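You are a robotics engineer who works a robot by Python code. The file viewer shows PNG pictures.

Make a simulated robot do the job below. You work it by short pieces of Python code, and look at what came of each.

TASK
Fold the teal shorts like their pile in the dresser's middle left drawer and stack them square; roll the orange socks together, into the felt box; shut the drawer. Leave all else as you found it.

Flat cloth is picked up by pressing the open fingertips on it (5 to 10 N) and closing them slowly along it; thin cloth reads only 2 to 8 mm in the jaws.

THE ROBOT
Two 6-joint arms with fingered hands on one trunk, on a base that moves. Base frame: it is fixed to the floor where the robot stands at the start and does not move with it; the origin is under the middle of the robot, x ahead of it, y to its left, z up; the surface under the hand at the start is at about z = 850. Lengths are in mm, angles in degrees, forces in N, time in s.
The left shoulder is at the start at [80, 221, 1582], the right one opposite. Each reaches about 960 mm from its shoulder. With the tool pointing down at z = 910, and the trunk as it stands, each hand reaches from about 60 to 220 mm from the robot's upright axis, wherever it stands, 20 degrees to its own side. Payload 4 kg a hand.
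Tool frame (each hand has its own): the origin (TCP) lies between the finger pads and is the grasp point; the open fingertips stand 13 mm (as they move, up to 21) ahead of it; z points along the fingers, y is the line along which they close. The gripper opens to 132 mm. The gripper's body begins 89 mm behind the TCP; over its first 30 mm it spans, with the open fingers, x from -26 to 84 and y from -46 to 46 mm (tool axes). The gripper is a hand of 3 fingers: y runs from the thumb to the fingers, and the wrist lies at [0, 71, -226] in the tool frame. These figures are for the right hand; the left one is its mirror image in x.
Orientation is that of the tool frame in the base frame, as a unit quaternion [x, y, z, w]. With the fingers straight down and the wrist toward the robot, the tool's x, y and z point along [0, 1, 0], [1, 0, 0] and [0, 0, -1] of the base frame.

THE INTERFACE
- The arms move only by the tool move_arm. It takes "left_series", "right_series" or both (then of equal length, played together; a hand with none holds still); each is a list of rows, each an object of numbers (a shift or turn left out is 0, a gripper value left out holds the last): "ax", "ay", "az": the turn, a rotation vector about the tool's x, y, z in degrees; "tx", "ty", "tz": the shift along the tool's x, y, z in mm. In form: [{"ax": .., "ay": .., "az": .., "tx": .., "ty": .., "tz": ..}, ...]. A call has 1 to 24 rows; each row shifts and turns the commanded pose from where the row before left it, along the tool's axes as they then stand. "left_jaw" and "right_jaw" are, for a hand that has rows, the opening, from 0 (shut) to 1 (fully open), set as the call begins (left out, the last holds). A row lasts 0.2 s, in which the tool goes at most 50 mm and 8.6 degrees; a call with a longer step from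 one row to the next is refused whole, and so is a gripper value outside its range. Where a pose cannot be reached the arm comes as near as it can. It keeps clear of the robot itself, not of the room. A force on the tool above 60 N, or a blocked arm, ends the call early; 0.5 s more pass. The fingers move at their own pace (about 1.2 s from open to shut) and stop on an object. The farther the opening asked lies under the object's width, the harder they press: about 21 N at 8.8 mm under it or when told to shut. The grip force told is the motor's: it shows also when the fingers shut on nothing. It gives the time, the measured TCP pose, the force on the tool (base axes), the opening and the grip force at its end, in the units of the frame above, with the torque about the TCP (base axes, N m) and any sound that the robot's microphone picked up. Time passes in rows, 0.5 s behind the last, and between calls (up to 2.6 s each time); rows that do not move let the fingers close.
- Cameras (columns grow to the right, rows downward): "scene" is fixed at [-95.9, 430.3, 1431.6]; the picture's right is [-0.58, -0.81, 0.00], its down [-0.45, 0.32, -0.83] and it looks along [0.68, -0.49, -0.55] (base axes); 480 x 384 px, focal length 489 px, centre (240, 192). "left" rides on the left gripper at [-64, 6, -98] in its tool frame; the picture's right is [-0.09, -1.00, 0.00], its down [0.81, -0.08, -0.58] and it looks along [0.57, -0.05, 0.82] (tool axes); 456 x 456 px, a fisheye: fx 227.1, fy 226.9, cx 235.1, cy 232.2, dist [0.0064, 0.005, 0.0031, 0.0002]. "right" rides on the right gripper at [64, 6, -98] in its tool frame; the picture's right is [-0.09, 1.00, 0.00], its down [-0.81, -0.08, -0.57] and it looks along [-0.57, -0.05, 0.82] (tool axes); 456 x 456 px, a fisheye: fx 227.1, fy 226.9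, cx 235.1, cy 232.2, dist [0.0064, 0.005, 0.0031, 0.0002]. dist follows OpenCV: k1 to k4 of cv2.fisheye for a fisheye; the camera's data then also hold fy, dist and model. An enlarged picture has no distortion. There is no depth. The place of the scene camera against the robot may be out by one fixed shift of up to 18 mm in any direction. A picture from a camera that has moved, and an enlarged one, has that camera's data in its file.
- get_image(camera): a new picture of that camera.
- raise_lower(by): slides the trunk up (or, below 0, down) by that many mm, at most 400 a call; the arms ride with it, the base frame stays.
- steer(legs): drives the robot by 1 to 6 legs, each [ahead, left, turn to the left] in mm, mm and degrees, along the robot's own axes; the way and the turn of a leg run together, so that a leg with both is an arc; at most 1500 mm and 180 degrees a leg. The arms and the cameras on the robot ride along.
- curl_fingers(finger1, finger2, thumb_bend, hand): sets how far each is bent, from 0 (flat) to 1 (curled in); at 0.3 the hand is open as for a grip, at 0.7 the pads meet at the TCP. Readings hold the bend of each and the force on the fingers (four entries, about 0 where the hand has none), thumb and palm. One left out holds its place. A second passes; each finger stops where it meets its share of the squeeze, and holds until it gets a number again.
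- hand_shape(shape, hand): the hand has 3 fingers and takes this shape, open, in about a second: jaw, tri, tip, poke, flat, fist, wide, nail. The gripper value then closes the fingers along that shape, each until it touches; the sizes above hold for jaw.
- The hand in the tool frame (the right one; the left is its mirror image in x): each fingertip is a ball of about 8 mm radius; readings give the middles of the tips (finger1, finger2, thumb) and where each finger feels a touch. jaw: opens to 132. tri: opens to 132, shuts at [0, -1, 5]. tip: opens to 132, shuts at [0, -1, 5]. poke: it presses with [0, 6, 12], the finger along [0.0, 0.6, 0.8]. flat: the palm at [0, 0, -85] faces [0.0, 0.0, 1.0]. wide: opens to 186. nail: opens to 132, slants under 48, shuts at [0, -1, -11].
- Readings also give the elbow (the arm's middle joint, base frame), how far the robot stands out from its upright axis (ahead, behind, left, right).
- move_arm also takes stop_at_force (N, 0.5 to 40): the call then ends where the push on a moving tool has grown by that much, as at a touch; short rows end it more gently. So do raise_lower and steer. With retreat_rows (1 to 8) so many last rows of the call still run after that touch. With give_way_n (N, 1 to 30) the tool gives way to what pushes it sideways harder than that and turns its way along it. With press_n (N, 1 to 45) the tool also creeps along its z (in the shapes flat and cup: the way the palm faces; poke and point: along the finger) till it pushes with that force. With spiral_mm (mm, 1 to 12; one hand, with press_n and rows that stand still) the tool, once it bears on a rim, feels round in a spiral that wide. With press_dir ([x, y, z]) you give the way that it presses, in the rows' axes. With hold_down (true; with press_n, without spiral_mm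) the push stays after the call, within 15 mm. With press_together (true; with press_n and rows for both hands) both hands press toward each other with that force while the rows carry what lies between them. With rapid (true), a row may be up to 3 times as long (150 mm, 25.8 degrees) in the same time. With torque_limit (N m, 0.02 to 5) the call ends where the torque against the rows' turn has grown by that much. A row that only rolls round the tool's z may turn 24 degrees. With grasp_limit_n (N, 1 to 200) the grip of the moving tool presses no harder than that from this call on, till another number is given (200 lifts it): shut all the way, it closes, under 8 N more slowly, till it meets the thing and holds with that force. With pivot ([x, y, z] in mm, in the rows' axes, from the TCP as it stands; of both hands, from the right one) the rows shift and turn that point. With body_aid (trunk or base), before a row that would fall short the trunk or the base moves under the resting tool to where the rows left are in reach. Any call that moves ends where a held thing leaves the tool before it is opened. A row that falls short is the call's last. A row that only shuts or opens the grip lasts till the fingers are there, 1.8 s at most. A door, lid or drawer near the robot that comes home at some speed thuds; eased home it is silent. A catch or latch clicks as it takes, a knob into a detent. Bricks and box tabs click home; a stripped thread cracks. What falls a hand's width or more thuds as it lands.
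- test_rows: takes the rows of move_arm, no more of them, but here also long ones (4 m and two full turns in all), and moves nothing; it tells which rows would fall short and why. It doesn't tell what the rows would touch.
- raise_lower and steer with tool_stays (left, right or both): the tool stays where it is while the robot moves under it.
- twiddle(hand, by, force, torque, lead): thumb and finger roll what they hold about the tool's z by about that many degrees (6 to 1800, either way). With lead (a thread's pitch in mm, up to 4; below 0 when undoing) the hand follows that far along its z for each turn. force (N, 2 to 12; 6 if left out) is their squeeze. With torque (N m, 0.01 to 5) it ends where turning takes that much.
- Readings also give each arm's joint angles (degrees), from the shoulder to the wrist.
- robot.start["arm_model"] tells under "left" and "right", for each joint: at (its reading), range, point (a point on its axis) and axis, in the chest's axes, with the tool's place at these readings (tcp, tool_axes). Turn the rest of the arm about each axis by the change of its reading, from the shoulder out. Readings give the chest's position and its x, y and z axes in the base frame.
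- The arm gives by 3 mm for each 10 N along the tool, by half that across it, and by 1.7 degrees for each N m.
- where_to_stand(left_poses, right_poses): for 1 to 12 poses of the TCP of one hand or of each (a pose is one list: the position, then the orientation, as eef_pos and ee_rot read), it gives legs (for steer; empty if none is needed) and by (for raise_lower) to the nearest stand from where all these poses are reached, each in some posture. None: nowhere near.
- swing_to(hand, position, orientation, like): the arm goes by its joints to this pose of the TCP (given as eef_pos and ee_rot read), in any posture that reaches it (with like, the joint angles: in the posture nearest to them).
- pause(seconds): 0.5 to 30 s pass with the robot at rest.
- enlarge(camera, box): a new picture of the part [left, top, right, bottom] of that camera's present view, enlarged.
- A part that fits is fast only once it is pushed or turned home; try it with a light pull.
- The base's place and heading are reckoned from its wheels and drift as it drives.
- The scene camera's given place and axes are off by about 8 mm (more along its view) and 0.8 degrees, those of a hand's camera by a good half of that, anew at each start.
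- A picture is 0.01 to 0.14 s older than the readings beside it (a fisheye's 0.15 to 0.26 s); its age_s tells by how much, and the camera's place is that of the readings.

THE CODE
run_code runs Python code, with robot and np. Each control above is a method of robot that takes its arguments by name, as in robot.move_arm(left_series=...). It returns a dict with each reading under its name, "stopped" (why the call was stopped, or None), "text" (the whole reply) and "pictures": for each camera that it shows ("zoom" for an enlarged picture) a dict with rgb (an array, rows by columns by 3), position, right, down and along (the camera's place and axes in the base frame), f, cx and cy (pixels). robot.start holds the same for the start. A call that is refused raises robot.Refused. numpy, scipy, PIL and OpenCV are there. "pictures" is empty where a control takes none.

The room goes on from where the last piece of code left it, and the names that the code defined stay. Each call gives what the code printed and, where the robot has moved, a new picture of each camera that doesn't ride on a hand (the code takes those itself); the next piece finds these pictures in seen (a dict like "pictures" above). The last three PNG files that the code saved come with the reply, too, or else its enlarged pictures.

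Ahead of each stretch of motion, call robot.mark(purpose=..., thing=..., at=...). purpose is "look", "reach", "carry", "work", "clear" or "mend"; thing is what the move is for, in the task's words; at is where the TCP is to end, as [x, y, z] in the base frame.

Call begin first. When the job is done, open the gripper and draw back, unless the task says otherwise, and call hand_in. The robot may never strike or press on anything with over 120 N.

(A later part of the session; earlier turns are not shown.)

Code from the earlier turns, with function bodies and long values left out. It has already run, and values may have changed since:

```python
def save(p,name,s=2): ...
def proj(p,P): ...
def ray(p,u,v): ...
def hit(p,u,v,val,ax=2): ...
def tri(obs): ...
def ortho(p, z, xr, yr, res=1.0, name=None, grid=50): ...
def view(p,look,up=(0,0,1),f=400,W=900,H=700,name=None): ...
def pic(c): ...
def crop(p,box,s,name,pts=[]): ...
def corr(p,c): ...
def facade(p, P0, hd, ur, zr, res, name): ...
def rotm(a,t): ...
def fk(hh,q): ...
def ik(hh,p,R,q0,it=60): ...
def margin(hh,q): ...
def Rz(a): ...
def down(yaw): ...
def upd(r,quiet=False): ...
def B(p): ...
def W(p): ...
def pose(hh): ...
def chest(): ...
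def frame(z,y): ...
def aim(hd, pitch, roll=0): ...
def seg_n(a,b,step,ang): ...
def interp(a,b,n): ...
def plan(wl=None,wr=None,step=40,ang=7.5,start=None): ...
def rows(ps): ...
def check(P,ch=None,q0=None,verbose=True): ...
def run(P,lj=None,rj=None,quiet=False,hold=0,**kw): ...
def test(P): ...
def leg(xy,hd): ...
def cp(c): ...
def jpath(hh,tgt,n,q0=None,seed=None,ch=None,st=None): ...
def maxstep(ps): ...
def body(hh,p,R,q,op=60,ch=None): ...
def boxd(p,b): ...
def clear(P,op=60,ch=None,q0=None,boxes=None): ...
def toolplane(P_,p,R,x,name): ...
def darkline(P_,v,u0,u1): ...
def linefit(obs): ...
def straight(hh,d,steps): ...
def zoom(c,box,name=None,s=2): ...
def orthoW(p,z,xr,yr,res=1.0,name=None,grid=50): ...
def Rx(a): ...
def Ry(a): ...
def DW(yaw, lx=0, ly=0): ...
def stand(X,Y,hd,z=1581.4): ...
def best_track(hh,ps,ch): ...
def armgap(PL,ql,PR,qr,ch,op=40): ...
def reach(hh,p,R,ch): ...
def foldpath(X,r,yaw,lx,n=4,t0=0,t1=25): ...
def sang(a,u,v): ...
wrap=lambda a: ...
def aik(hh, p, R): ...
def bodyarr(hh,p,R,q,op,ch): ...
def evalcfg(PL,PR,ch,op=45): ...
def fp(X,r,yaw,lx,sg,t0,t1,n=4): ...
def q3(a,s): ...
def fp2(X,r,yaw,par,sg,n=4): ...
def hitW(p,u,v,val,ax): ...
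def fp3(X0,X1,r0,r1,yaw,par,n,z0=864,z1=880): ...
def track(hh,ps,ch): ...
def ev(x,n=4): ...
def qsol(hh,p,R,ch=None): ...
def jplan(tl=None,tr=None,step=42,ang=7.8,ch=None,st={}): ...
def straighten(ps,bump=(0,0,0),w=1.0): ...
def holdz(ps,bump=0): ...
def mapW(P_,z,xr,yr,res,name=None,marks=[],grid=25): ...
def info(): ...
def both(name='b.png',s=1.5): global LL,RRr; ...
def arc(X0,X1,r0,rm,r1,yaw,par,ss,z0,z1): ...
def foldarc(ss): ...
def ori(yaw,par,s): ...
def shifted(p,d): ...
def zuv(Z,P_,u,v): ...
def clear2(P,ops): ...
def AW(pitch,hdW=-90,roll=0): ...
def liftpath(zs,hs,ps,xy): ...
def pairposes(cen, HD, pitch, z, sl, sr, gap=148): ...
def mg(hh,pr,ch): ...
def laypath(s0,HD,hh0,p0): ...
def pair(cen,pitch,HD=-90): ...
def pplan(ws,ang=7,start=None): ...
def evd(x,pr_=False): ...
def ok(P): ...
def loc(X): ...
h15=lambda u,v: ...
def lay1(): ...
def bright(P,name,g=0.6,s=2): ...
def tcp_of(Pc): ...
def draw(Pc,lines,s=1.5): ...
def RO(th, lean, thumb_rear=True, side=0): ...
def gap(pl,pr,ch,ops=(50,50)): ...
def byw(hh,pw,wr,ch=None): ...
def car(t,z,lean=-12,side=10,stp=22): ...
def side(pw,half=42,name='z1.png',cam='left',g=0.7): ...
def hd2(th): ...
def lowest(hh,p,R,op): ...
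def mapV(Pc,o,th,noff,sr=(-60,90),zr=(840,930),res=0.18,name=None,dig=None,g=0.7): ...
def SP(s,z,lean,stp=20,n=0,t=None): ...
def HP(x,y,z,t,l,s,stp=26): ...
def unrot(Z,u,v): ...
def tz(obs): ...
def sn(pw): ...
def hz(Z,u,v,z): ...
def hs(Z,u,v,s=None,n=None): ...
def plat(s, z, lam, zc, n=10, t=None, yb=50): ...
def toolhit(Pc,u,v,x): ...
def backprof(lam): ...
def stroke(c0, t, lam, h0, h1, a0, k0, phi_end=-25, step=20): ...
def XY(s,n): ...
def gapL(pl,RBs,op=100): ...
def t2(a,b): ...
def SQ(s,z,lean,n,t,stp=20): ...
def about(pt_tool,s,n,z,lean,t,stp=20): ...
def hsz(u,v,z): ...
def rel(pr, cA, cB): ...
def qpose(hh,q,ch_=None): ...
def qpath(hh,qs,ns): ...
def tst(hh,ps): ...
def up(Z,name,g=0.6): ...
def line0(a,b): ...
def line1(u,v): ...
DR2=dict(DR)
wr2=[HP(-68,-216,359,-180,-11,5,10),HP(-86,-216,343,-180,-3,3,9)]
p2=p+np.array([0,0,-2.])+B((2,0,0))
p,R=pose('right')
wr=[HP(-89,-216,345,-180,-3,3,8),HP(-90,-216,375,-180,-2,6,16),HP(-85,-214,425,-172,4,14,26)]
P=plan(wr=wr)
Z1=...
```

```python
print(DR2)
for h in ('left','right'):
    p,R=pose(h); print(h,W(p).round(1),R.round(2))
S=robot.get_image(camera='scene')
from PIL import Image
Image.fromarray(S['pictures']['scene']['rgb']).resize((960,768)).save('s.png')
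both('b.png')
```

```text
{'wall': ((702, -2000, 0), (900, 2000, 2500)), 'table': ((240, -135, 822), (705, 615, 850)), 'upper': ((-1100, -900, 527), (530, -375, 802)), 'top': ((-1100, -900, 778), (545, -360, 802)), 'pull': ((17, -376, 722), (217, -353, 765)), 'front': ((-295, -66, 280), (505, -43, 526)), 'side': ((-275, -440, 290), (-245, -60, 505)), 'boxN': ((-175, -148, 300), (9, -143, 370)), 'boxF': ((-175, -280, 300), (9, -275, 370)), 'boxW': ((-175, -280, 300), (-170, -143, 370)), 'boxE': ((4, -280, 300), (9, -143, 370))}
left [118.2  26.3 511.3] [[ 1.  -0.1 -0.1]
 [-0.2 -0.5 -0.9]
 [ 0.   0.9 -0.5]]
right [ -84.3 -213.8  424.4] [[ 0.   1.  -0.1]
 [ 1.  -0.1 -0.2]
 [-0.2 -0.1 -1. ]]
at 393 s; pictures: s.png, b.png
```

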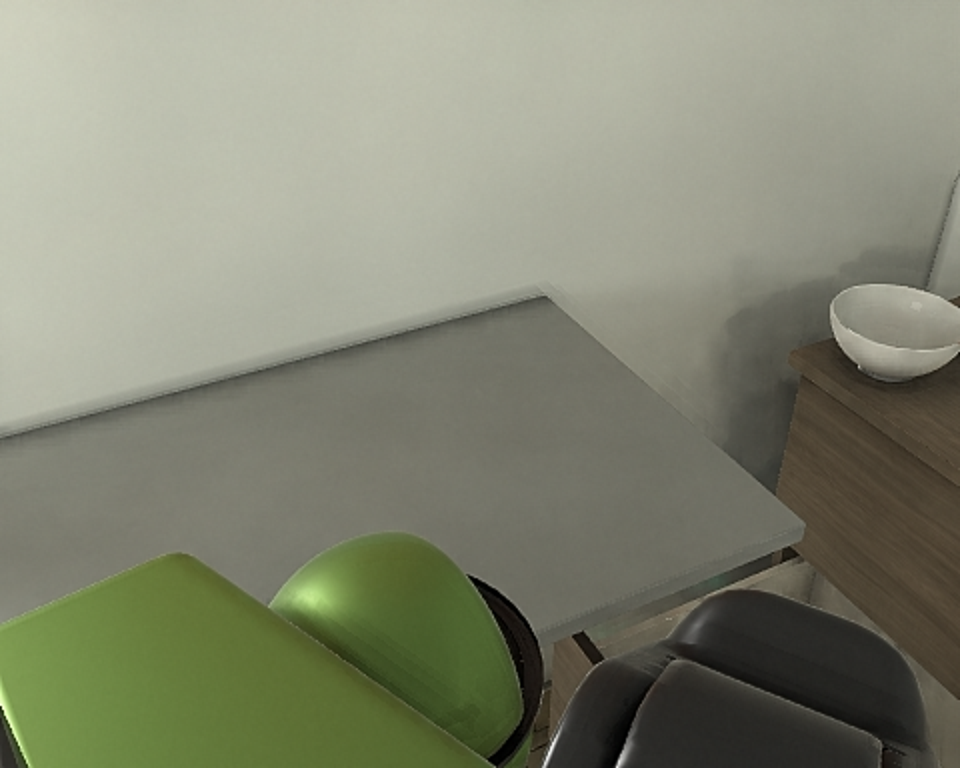

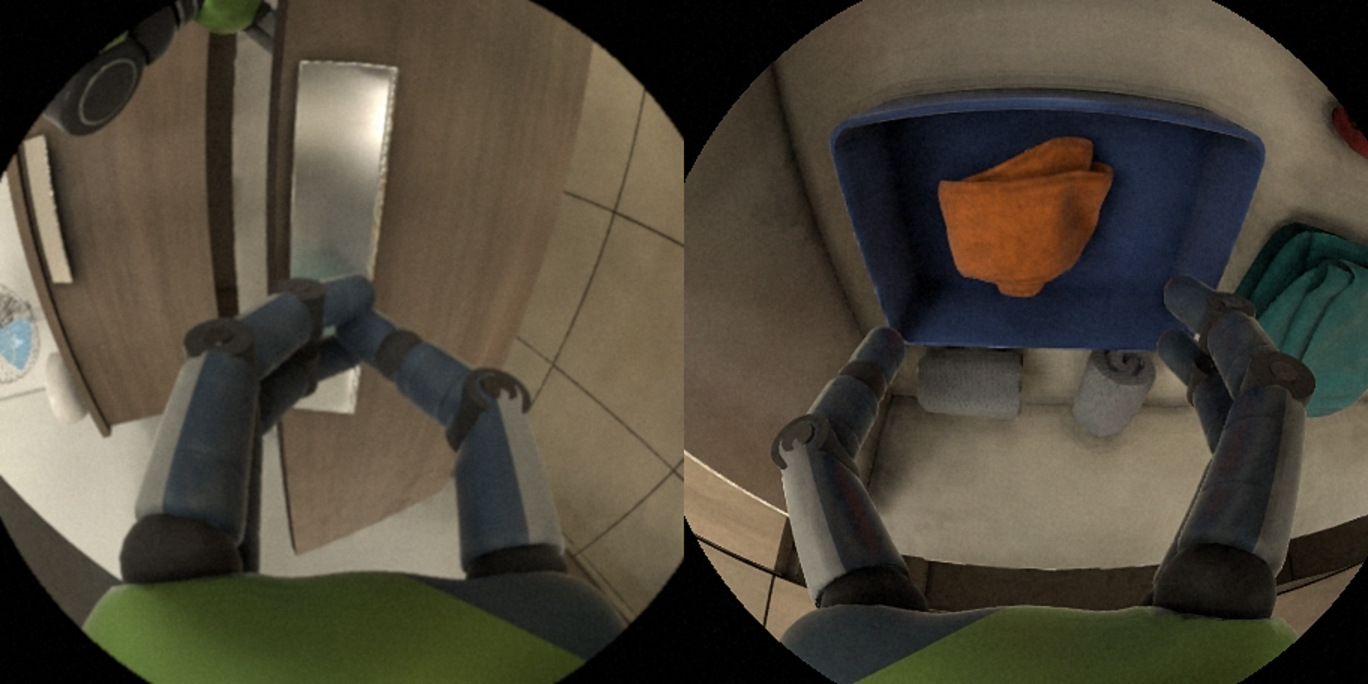

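```python
ch=chest()
wr=[HP(-66,-208,478,-152,6,16,40),HP(-60,-190,575,-122,15,10,40)]
wl=[(B((117,26,480)),AW(26,-90),40),(B((116,15,445)),AW(24,-90),40)]
P=plan(wl=wl,wr=wr); check(P); clear(P,97,boxes=DR2); print(ok(P))
for cand in [(-90,-60,620,-110,25,5),(-120,-40,640,-100,30,0),(-150,-20,640,-100,35,0),(-160,-60,620,-100,30,0),(-200,-40,640,-100,35,0)]:
    w=HP(*cand); print(cand,mg('right',w[:2],ch))
```

```text
left rows 7 err 0.3 margin 7 jump 3 end q [ -2.3 -41.2   0.  128.6   2.9 -61.7  -6.6] min|j6| 62
  right rows 7 err 0.1 margin 9 jump 8 end q [ -36.5   15.8    0.   108.2  -50.9  -94.6 -116.6] min|j6| 95
  left {'wall': (523, 2, 9), 'table': (76, 7, 16), 'upper': (355, 7, 0), 'top': (409, 0, 0), 'pull': (376, 0, 0), 'front': (21, 7, 0), 'side': (311, 7, 7), 'boxN': (195, 7, 1), 'boxF': (297, 7, 1), 'boxW': (319, 7, 1), 'boxE': (195, 7, 1)}
  right {'wall': (646, 0, 9), 'table': (205, 7, 9), 'upper': (129, 5, 2), 'top': (176, 7, 6), 'pull': (160, 0, 9), 'front': (25, 1, 7), 'side': (85, 0, 5), 'boxN': (56, 0, 0), 'boxF': (64, 0, 1), 'boxW': (53, 0, 2), 'boxE': (46, 0, 0)}
  arms (128, 0, 1, 9)
True
(-90, -60, 620, -110, 25, 5) (np.float64(15.557284316628511), array([ -53. ,    1.6,    0. ,  131.4,  -64.3,  -99.2, -127.9]))
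(-120, -40, 640, -100, 30, 0) (np.float64(6.724091368821178), array([ -55.7,   -5.3,    0. ,  140.3,  -64.6,  -93.3, -137.2]))
(-150, -20, 640, -100, 35, 0) (np.float64(2.592944020686218), array([ -60. ,  -13.4,    0. ,  144.4,  -70.9,  -91.2, -132.4]))
(-160, -60, 620, -100, 30, 0) (np.float64(5.066114000017137), array([ -47.4,  -11.5,    0. ,  141.9,  -59. ,  -85.8, -136.1]))
(-200, -40, 640, -100, 35, 0) (np.float64(-2.1384128644526754), array([ -49.1,  -19.7,    0. ,  149.1,  -63.8,  -82.9, -134.2]))
at 393 s; pictures: scene
```

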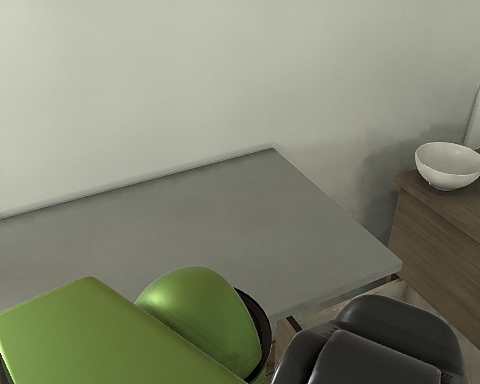

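```python
wr=[HP(-66,-208,478,-152,6,16,40),HP(-62,-190,565,-124,14,10,40),HP(-85,-110,620,-114,20,7,40)]
wl=[(B((117,26,490)),AW(27,-90),40),(B((116,22,460)),AW(25,-90),40),(B((116,0,440)),AW(24,-90),40)]
P=plan(wl=wl,wr=wr); check(P); clear(P,97,boxes=DR2)
if ok(P):
    robot.mark(purpose='clear',thing='orange socks in the felt box',at=[float(v) for v in B((-85,-110,620))])
    r=run(P)
    both('b.png')
```

```text
left rows 10 err 0.1 margin 6 jump 2 end q [ -2.9 -38.6   0.  126.8   2.6 -62.4  -5.8] min|j6| 62
  right rows 10 err 0.1 margin 9 jump 8 end q [ -44.2    7.9    0.   126.1  -56.8  -99.  -128.1] min|j6| 95
  left {'wall': (523, 2, 9), 'table': (75, 9, 16), 'upper': (340, 10, 0), 'top': (409, 0, 0), 'pull': (376, 0, 0), 'front': (6, 10, 0), 'side': (303, 10, 7), 'boxN': (182, 10, 1), 'boxF': (282, 10, 1), 'boxW': (311, 10, 1), 'boxE': (182, 10, 1)}
  right {'wall': (646, 0, 9), 'table': (206, 7, 9), 'upper': (129, 6, 2), 'top': (178, 7, 6), 'pull': (160, 0, 9), 'front': (25, 1, 7), 'side': (85, 0, 5), 'boxN': (56, 0, 0), 'boxF': (64, 0, 1), 'boxW': (53, 0, 2), 'boxE': (46, 0, 0)}
  arms (128, 0, 1, 9)
t 395.5 stopped None base [-61.5, 375.7, -92.3] chest [-60.5, 373.7, 961.5]
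  left W [116.2   0.2 440.1] F [0.1, -0.7, -0.4] open 0.0 grip 21.3 q [-3.3, -39.2, 0.0, 127.2, 2.3, -62.4, -5.3]
  right W [ -86.1 -110.3  620.6] F [4.8, 2.1, -1.9] open 97.3 grip 0.1 q [-44.4, 7.4, 0.0, 127.2, -56.9, -99.1, -128.2]
at 396 s; pictures: scene, b.png
```

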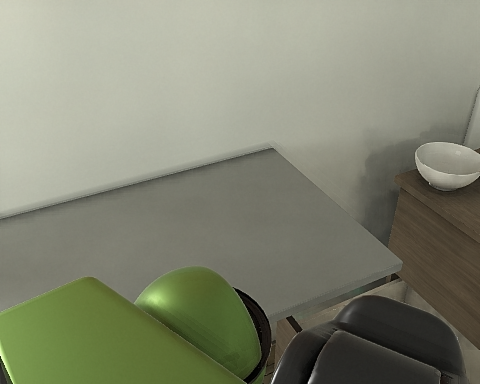

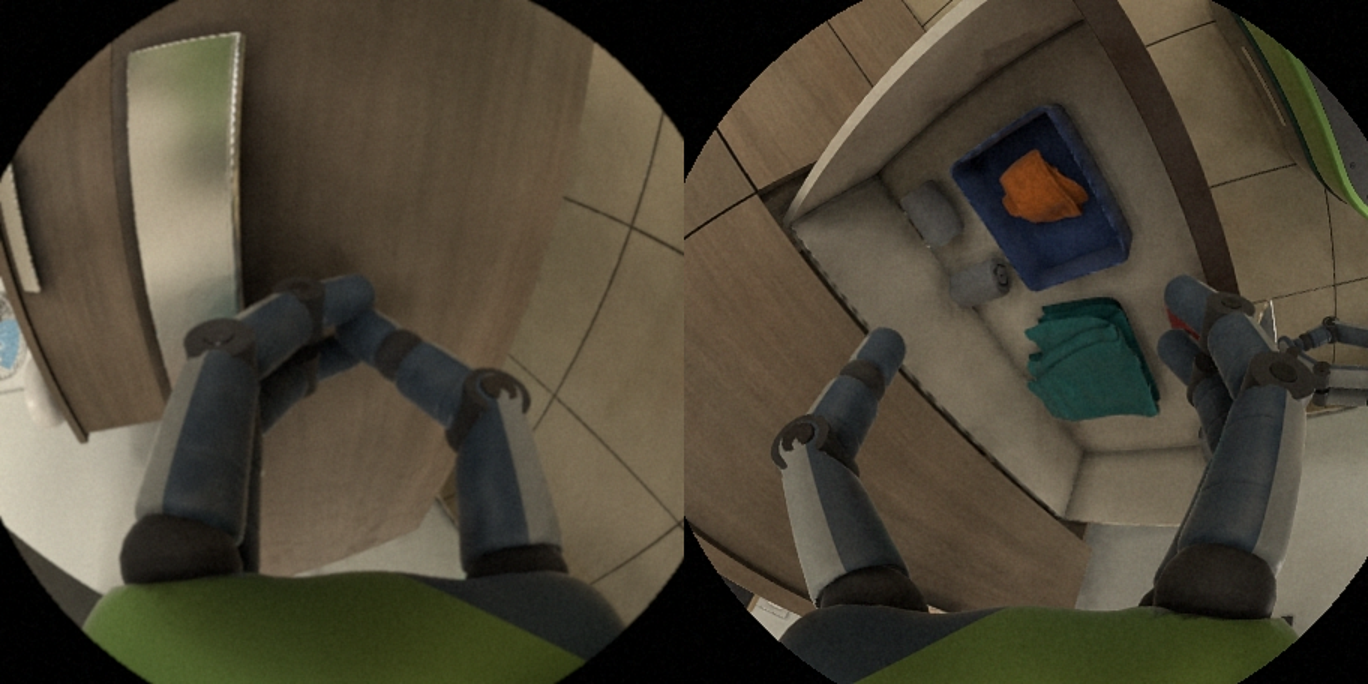

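```python
Z1=zoom('right',[190,70,300,180]); up(Z1,'z1.png',1.0)
Z2=zoom('right',[215,180,330,295]); up(Z2,'z2.png',1.0)
Z3=zoom('right',[120,50,360,290]); up(Z3,'z3.png',1.0)
```

```text
at 396 s; pictures: z1.png, z2.png, z3.png
```

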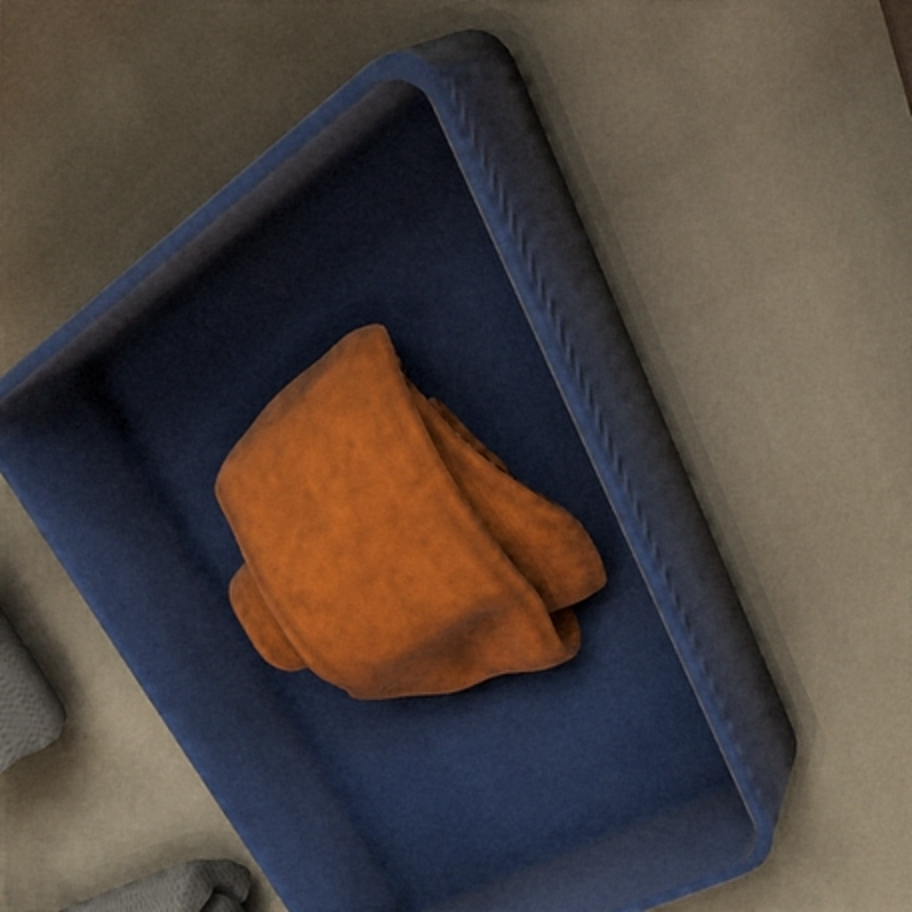

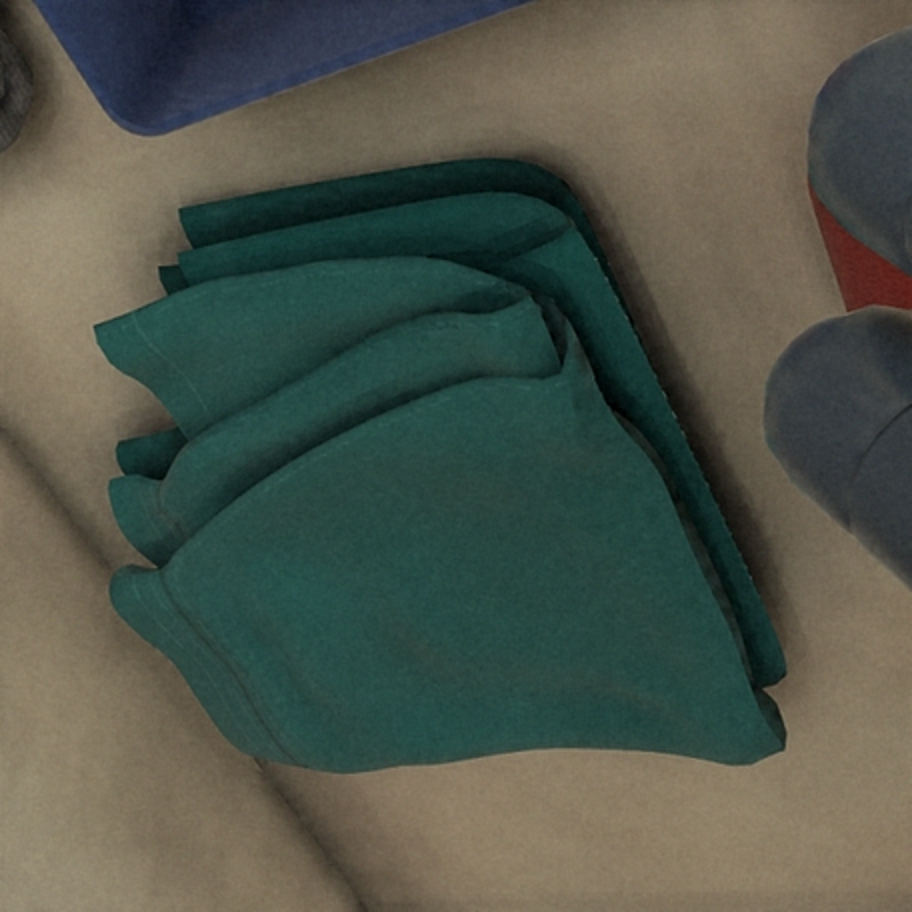

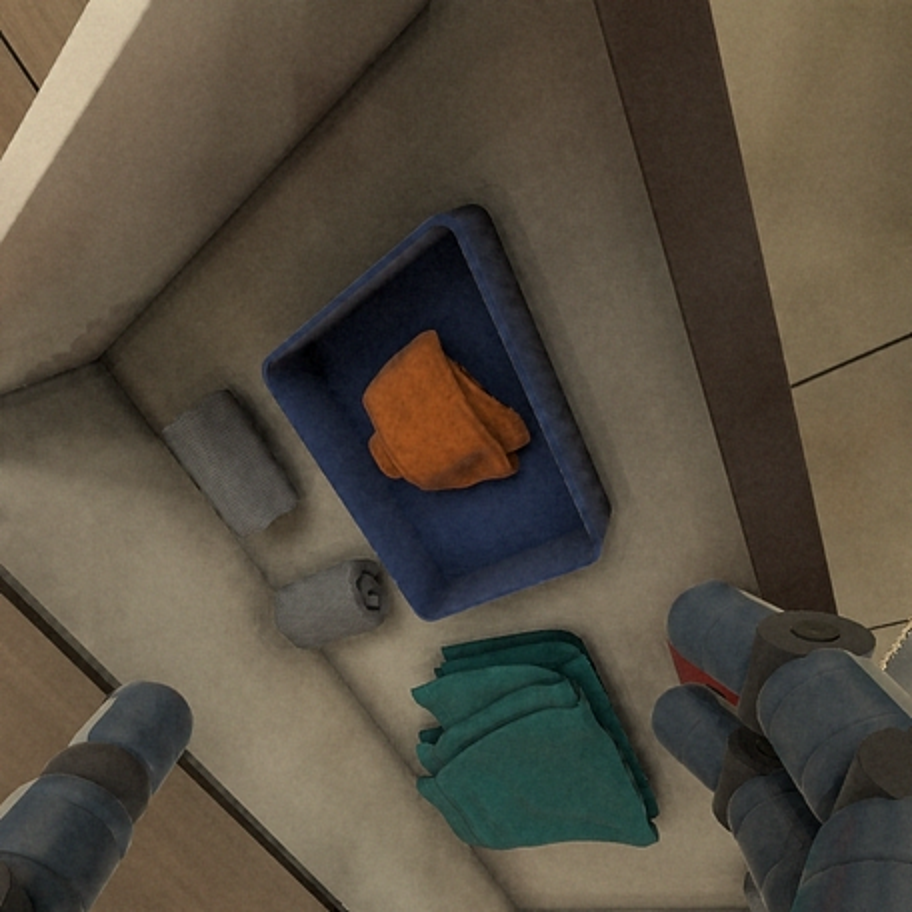

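```python
ch=chest()
def PP(y):
    s=np.clip((-y)/365,0,1)
    z=np.interp(-y,[0,30,365],[440,422,422]); pit=np.interp(-y,[0,30,365],[24,21,12])
    return (B((116-6*s,y,z)),AW(pit,-90))
steps=[10,9,7,5,5,6,9,13,17,21,24,24,24,24,24,24,22,19,15,11,7,4]
ys=-np.cumsum(steps); print(ys)
P={'left':[pose('left')]+[PP(y) for y in ys]}
check(P); clear(P,10,boxes={k:DR2[k] for k in ('wall','table','upper','top','pull')}); print(ok(P))
P2={'left':[pose('left')]+[PP(y) for y in list(ys)[:-3]+[-340,-360,-385]]}
check(P2); clear(P2,10,boxes={k:DR2[k] for k in ('wall','table','upper','top','pull')}); print(ok(P2))
```

```text
[ -10  -19  -26  -31  -36  -42  -51  -64  -81 -102 -126 -150 -174 -198 -222 -246 -268 -287 -302 -313 -320 -324]
  left rows 22 err 0.2 margin 22 jump 4 end q [ -7.2   8.7   0.   78.3   0.8 -50.2  -1.2] min|j6| 50
  left {'wall': (522, 18, 13), 'table': (68, 13, 16), 'upper': (90, 22, 3), 'top': (274, 22, 9), 'pull': (232, 22, 9)}
  arms (122, 16, 9, 4)
True
  left rows 22 err 0.2 margin 22 jump 8 end q [ -7.4  19.1   0.   63.3   0.7 -44.5  -1.1] min|j6| 45
  left {'wall': (521, 22, 13), 'table': (68, 13, 16), 'upper': (47, 22, 3), 'top': (238, 22, 9), 'pull': (191, 22, 9)}
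  arms (115, 22, 14, 9)
True
at 396 s; pictures: scene
```

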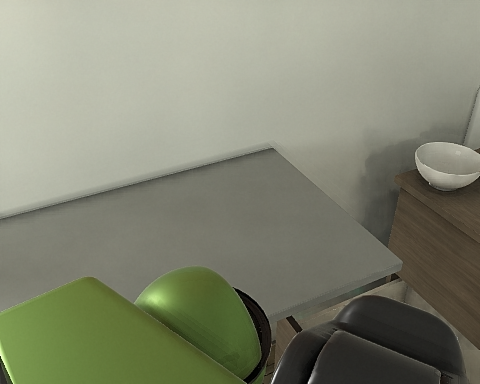

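```python
robot.mark(purpose='work',thing="dresser's middle left drawer",at=[float(v) for v in PP(-365)[0]])
r=run(P)
print(r['text'][:1500])
both('b.png')
```

```text
t 400.4 stopped None base [-61.5, 375.7, -92.3] chest [-60.6, 372.7, 961.5]
  left W [ 110.8 -323.6  423.1] F [1.0, 2.2, -0.1] open 0.0 grip 20.8 q [-7.3, 7.8, 0.0, 80.0, 0.7, -50.8, -1.0]
  right W [ -85.6 -110.2  620.3] F [4.8, 2.5, -1.6] open 97.3 grip 0.0 q [-44.6, 7.5, 0.0, 127.0, -57.2, -99.4, -128.4]
time: 400.4
left_eef_pos: [52.9, -337.9, 423.1]
left_ee_rot: [0.78, -0.067, -0.055, 0.619]
left_force: [1.0, 2.2, -0.1]
left_moment: [0.03, -0.04, 0.06]
left_opening: 0.0
left_finger_force: 20.8
left_shape: jaw
left_bend: [0.73, 0.72, 0.71]
left_finger forces: [0.0, 0.1, 0.1, 0.0, 0.1, 0.1]
left_fingertips: [[-11.6, 1.4, 4.9], [11.3, 3.0, 2.9], [-0.1, -0.1, 2.2]]
left_joint angles: [-7.3, 7.8, 0.0, 80.0, 0.7, -50.8, -1.0]
left_elbow: [143.0, 200.0, 595.0]
right_eef_pos: [-103.4, -93.7, 620.3]
right_ee_rot: [0.297, 0.937, -0.183, 0.006]
right_force: [4.8, 2.5, -1.6]
right_moment: [-0.52, 0.68, -0.39]
right_opening: 97.3
right_finger_force: 0.0
right_shape: jaw
right_bend: [0.4, 0.4, 0.41]
right_finger forces: [0.0, 0.0, 0.0, 0.0, 0.0, 0.0]
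right_fingertips: [[12.1, 56.4, 4.6], [-12.2, 56.8, 5.1], [0.8, -57.4, 3.8]]
right_joint angles: [-44.6, 7.5, 0.0, 127.0, -57.2, -99.4, -128.4]
right_elbow: [-226.0, 238.0, 595.0]
left joints allow a turn about the tool's z of: [160.0, -160.0]
trunk travel left (down, up): [-214.0, 626.0]
robot x, y, heading: [-61.5, 375.7, -92.3]
stands out: [720.0, 290.0, 300.0, 320.0]
chest position: [-60.6, 372.7, 961.5]
chest axes: [[-0.0332, -0.9994, -0.0019], [0.9994, -0.0332, -0.0005], [0.0004, -0.0019, 1.0]]
at 400 s; pictures: scene, b.png
```

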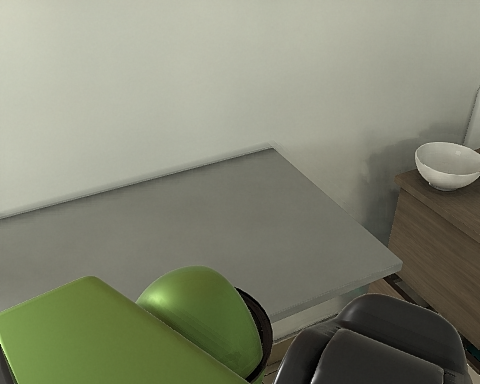

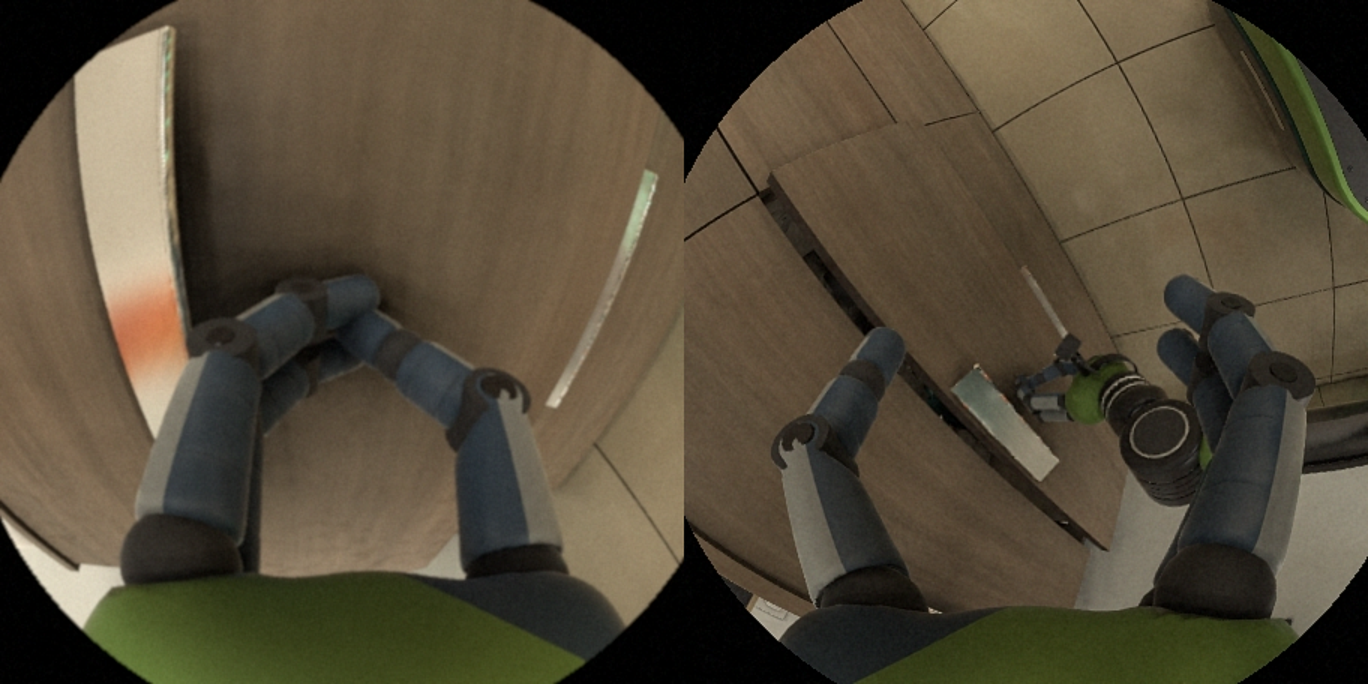

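```python
ys=np.arange(-329,-390,-5.0)
P={'left':[pose('left')]+[PP(y) for y in ys]}
if ok(P):
    robot.mark(purpose='work',thing="dresser's middle left drawer",at=[float(v) for v in PP(-367)[0]])
    r=run(P,stop_at_force=13)
    print([l for l in r['text'].split('\n') if 'sound' in l or 'stop' in l or 'finger forces' in l or 'tips' in l])
    both('b.png')
    Z=zoom('right',[20,70,300,380]); up(Z,'z.png',1.0)
```

```text
t 403.0 stopped stopped in row 11 (left hand): the force on the tool changed by as much as was asked; the commanded pose now lies on the row's line, as far along as the tool got base [-61.5, 375.6, -92.3] chest [-60.7, 372.7, 961.4]
  left W [ 109.3 -362.6  421.6] F [0.8, 3.4, 1.0] open 0.0 grip 21.0 q [-7.5, 14.1, 0.0, 70.7, 0.5, -46.7, -0.9]
  right W [ -85.6 -110.3  620.4] F [5.0, 2.2, -1.6] open 97.3 grip 0.0 q [-44.6, 7.5, 0.0, 127.0, -57.2, -99.4, -128.4]
heard click
STOPPED stopped in row 11 (left hand): the force on the tool changed by as much as was asked; the commanded pose now lies on the row's line, as far along as the tool got
['left_finger forces: [0.0, 0.0, 0.1, 0.0, 0.0, 0.0]', 'left_fingertips: [[-11.8, 2.5, 3.0], [11.3, 3.0, 2.9], [-0.5, -0.2, 1.7]]', 'right_finger forces: [0.0, 0.0, 0.0, 0.0, 0.0, 0.1]', 'right_fingertips: [[12.1, 56.4, 4.6], [-12.2, 56.8, 5.1], [0.8, -57.4, 3.8]]', "stopped in row 11 (left hand): the force on the tool changed by as much as was asked; the commanded pose now lies on the row's line, as far along as the tool got"]
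at 403 s; pictures: scene, b.png, z.png
```

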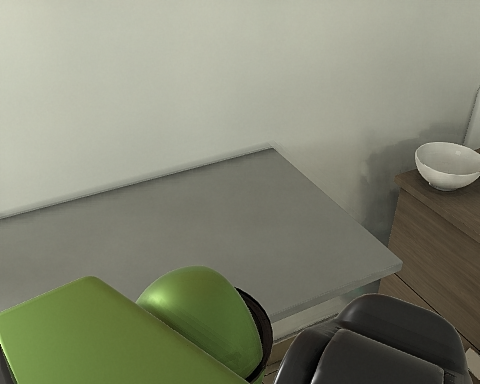

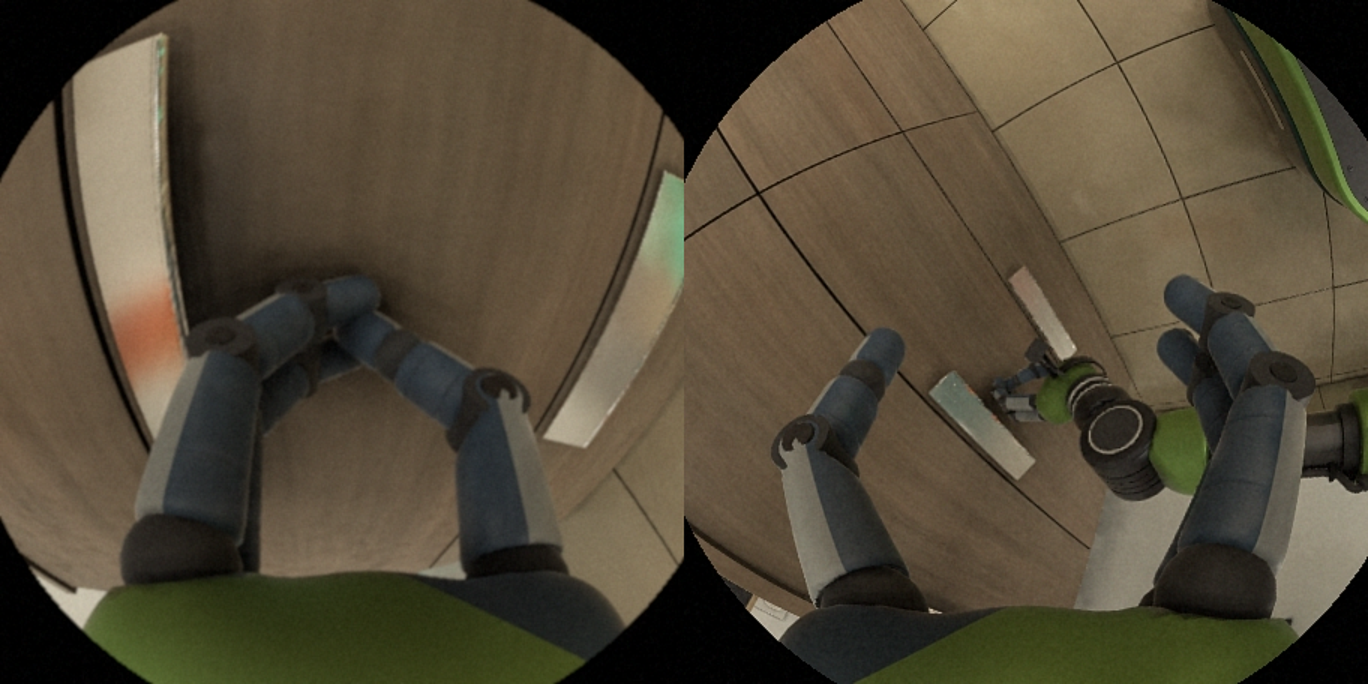

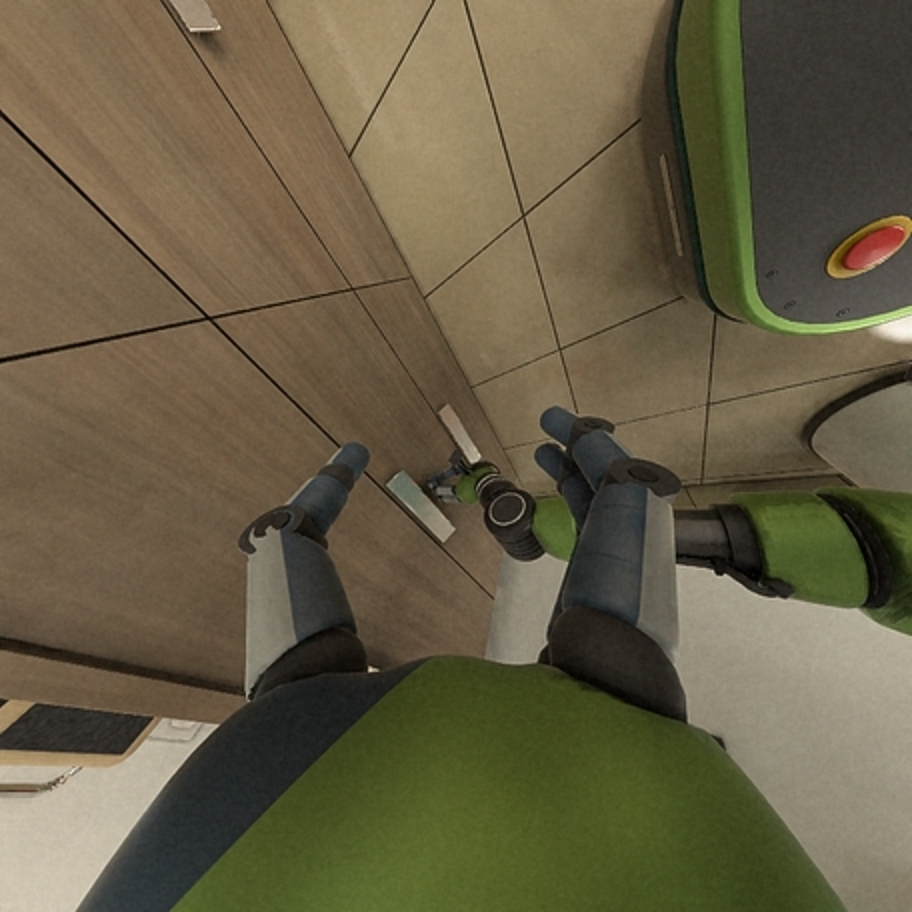

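```python
w1=[(B((111,-290,426)),AW(14,-90),40)]
w2=[(B((114,-110,480)),AW(20,-90),40)]
Pa=plan(wl=w1+w2); check(Pa); clear(Pa,120,boxes={k:DR2[k] for k in ('wall','table','upper','top','pull')})
if ok(Pa):
    robot.mark(purpose='clear',thing="dresser's middle left drawer",at=[float(v) for v in w2[0][0]])
    r=run(plan(wl=w1),quiet=True)
    if not r['stopped']: r=run(plan(wl=w2),lj=0.9)
    both('b.png')
    Z=zoom('right',[20,60,150,190]); up(Z,'z.png',1.0)
    Z2=zoom('right',[140,220,300,380]); up(Z2,'z2.png',1.0)
```

```text
left rows 7 err 0.1 margin 24 jump 9 end q [ -5.5 -22.5   0.  122.6   1.4 -70.2  -2.7] min|j6| 46
  left {'wall': (522, 0, 13), 'table': (68, 0, 16), 'upper': (31, 0, 0), 'top': (253, 0, 9), 'pull': (207, 0, 9)}
  arms (90, 3, 9, 1)
t 405.6 stopped None base [-61.5, 375.7, -92.3] chest [-60.5, 373.3, 961.4]
  left W [ 113.5 -109.7  479.8] F [-0.2, -0.5, -0.1] open 118.5 grip 0.0 q [-6.2, -23.2, 0.0, 123.1, 0.8, -69.6, -1.7]
  right W [ -85.4 -110.4  620.2] F [5.0, 2.3, -1.8] open 97.3 grip 0.0 q [-44.5, 7.6, 0.0, 126.9, -57.1, -99.3, -128.4]
at 406 s; pictures: scene, b.png, z.png, z2.png
```

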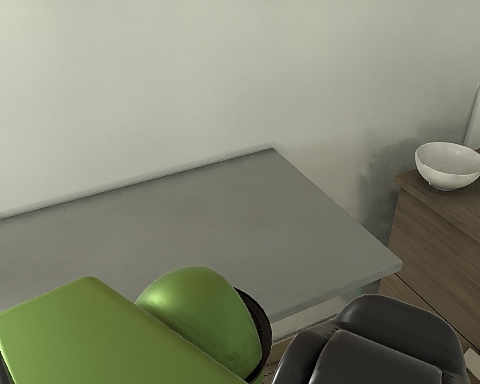

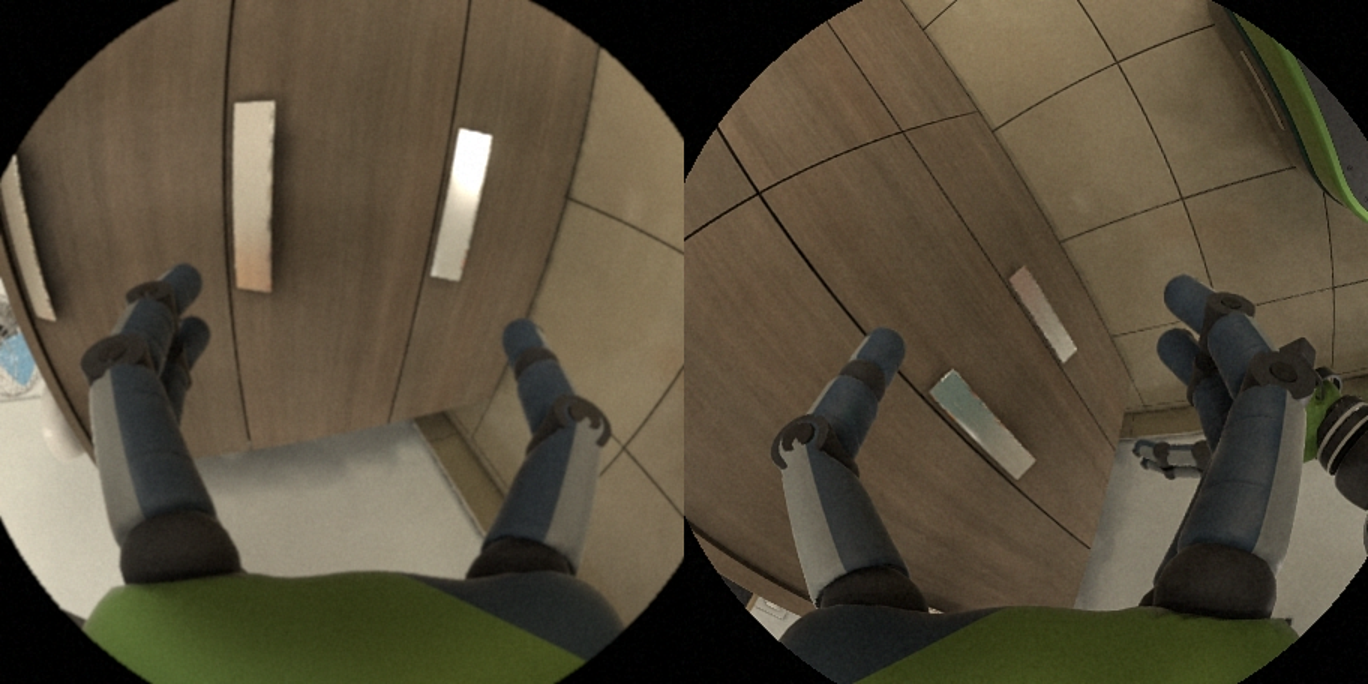

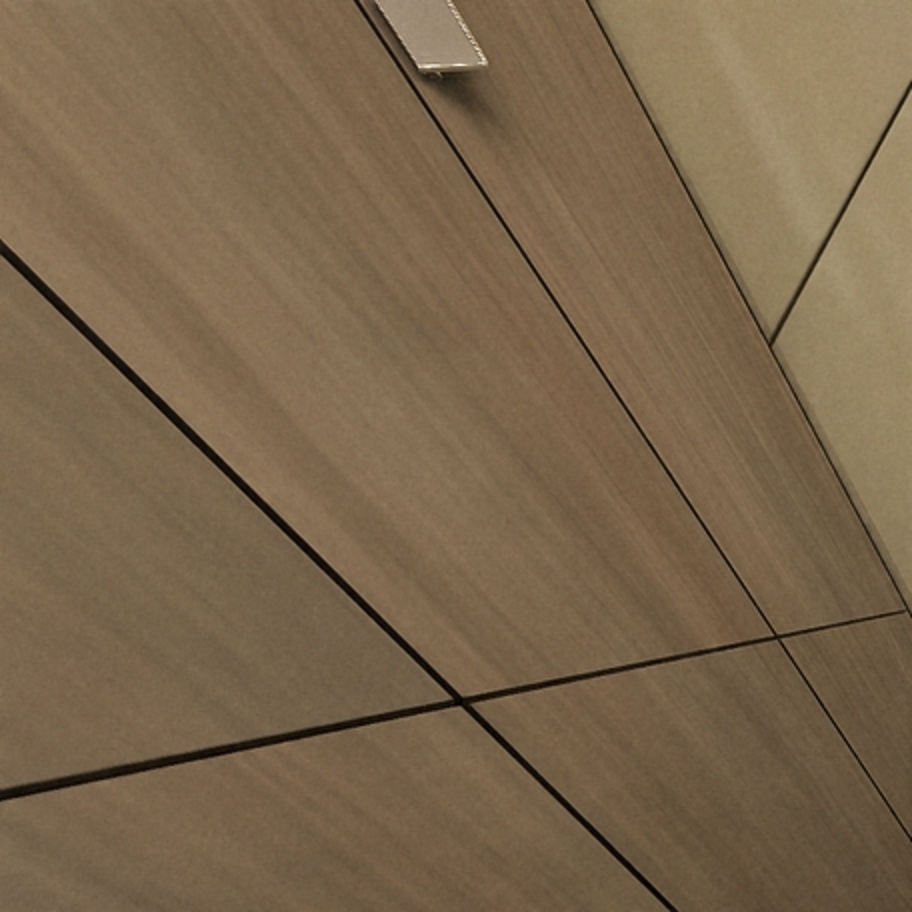

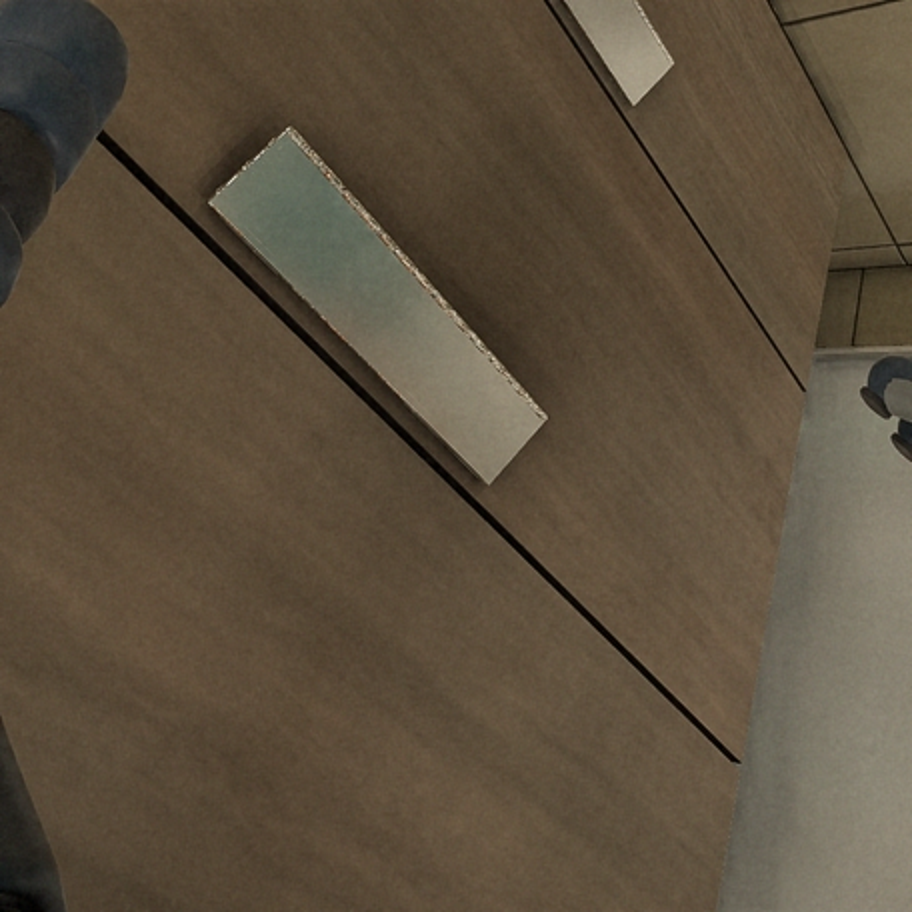

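Request:
hand_in()

```text
Handed in.
```

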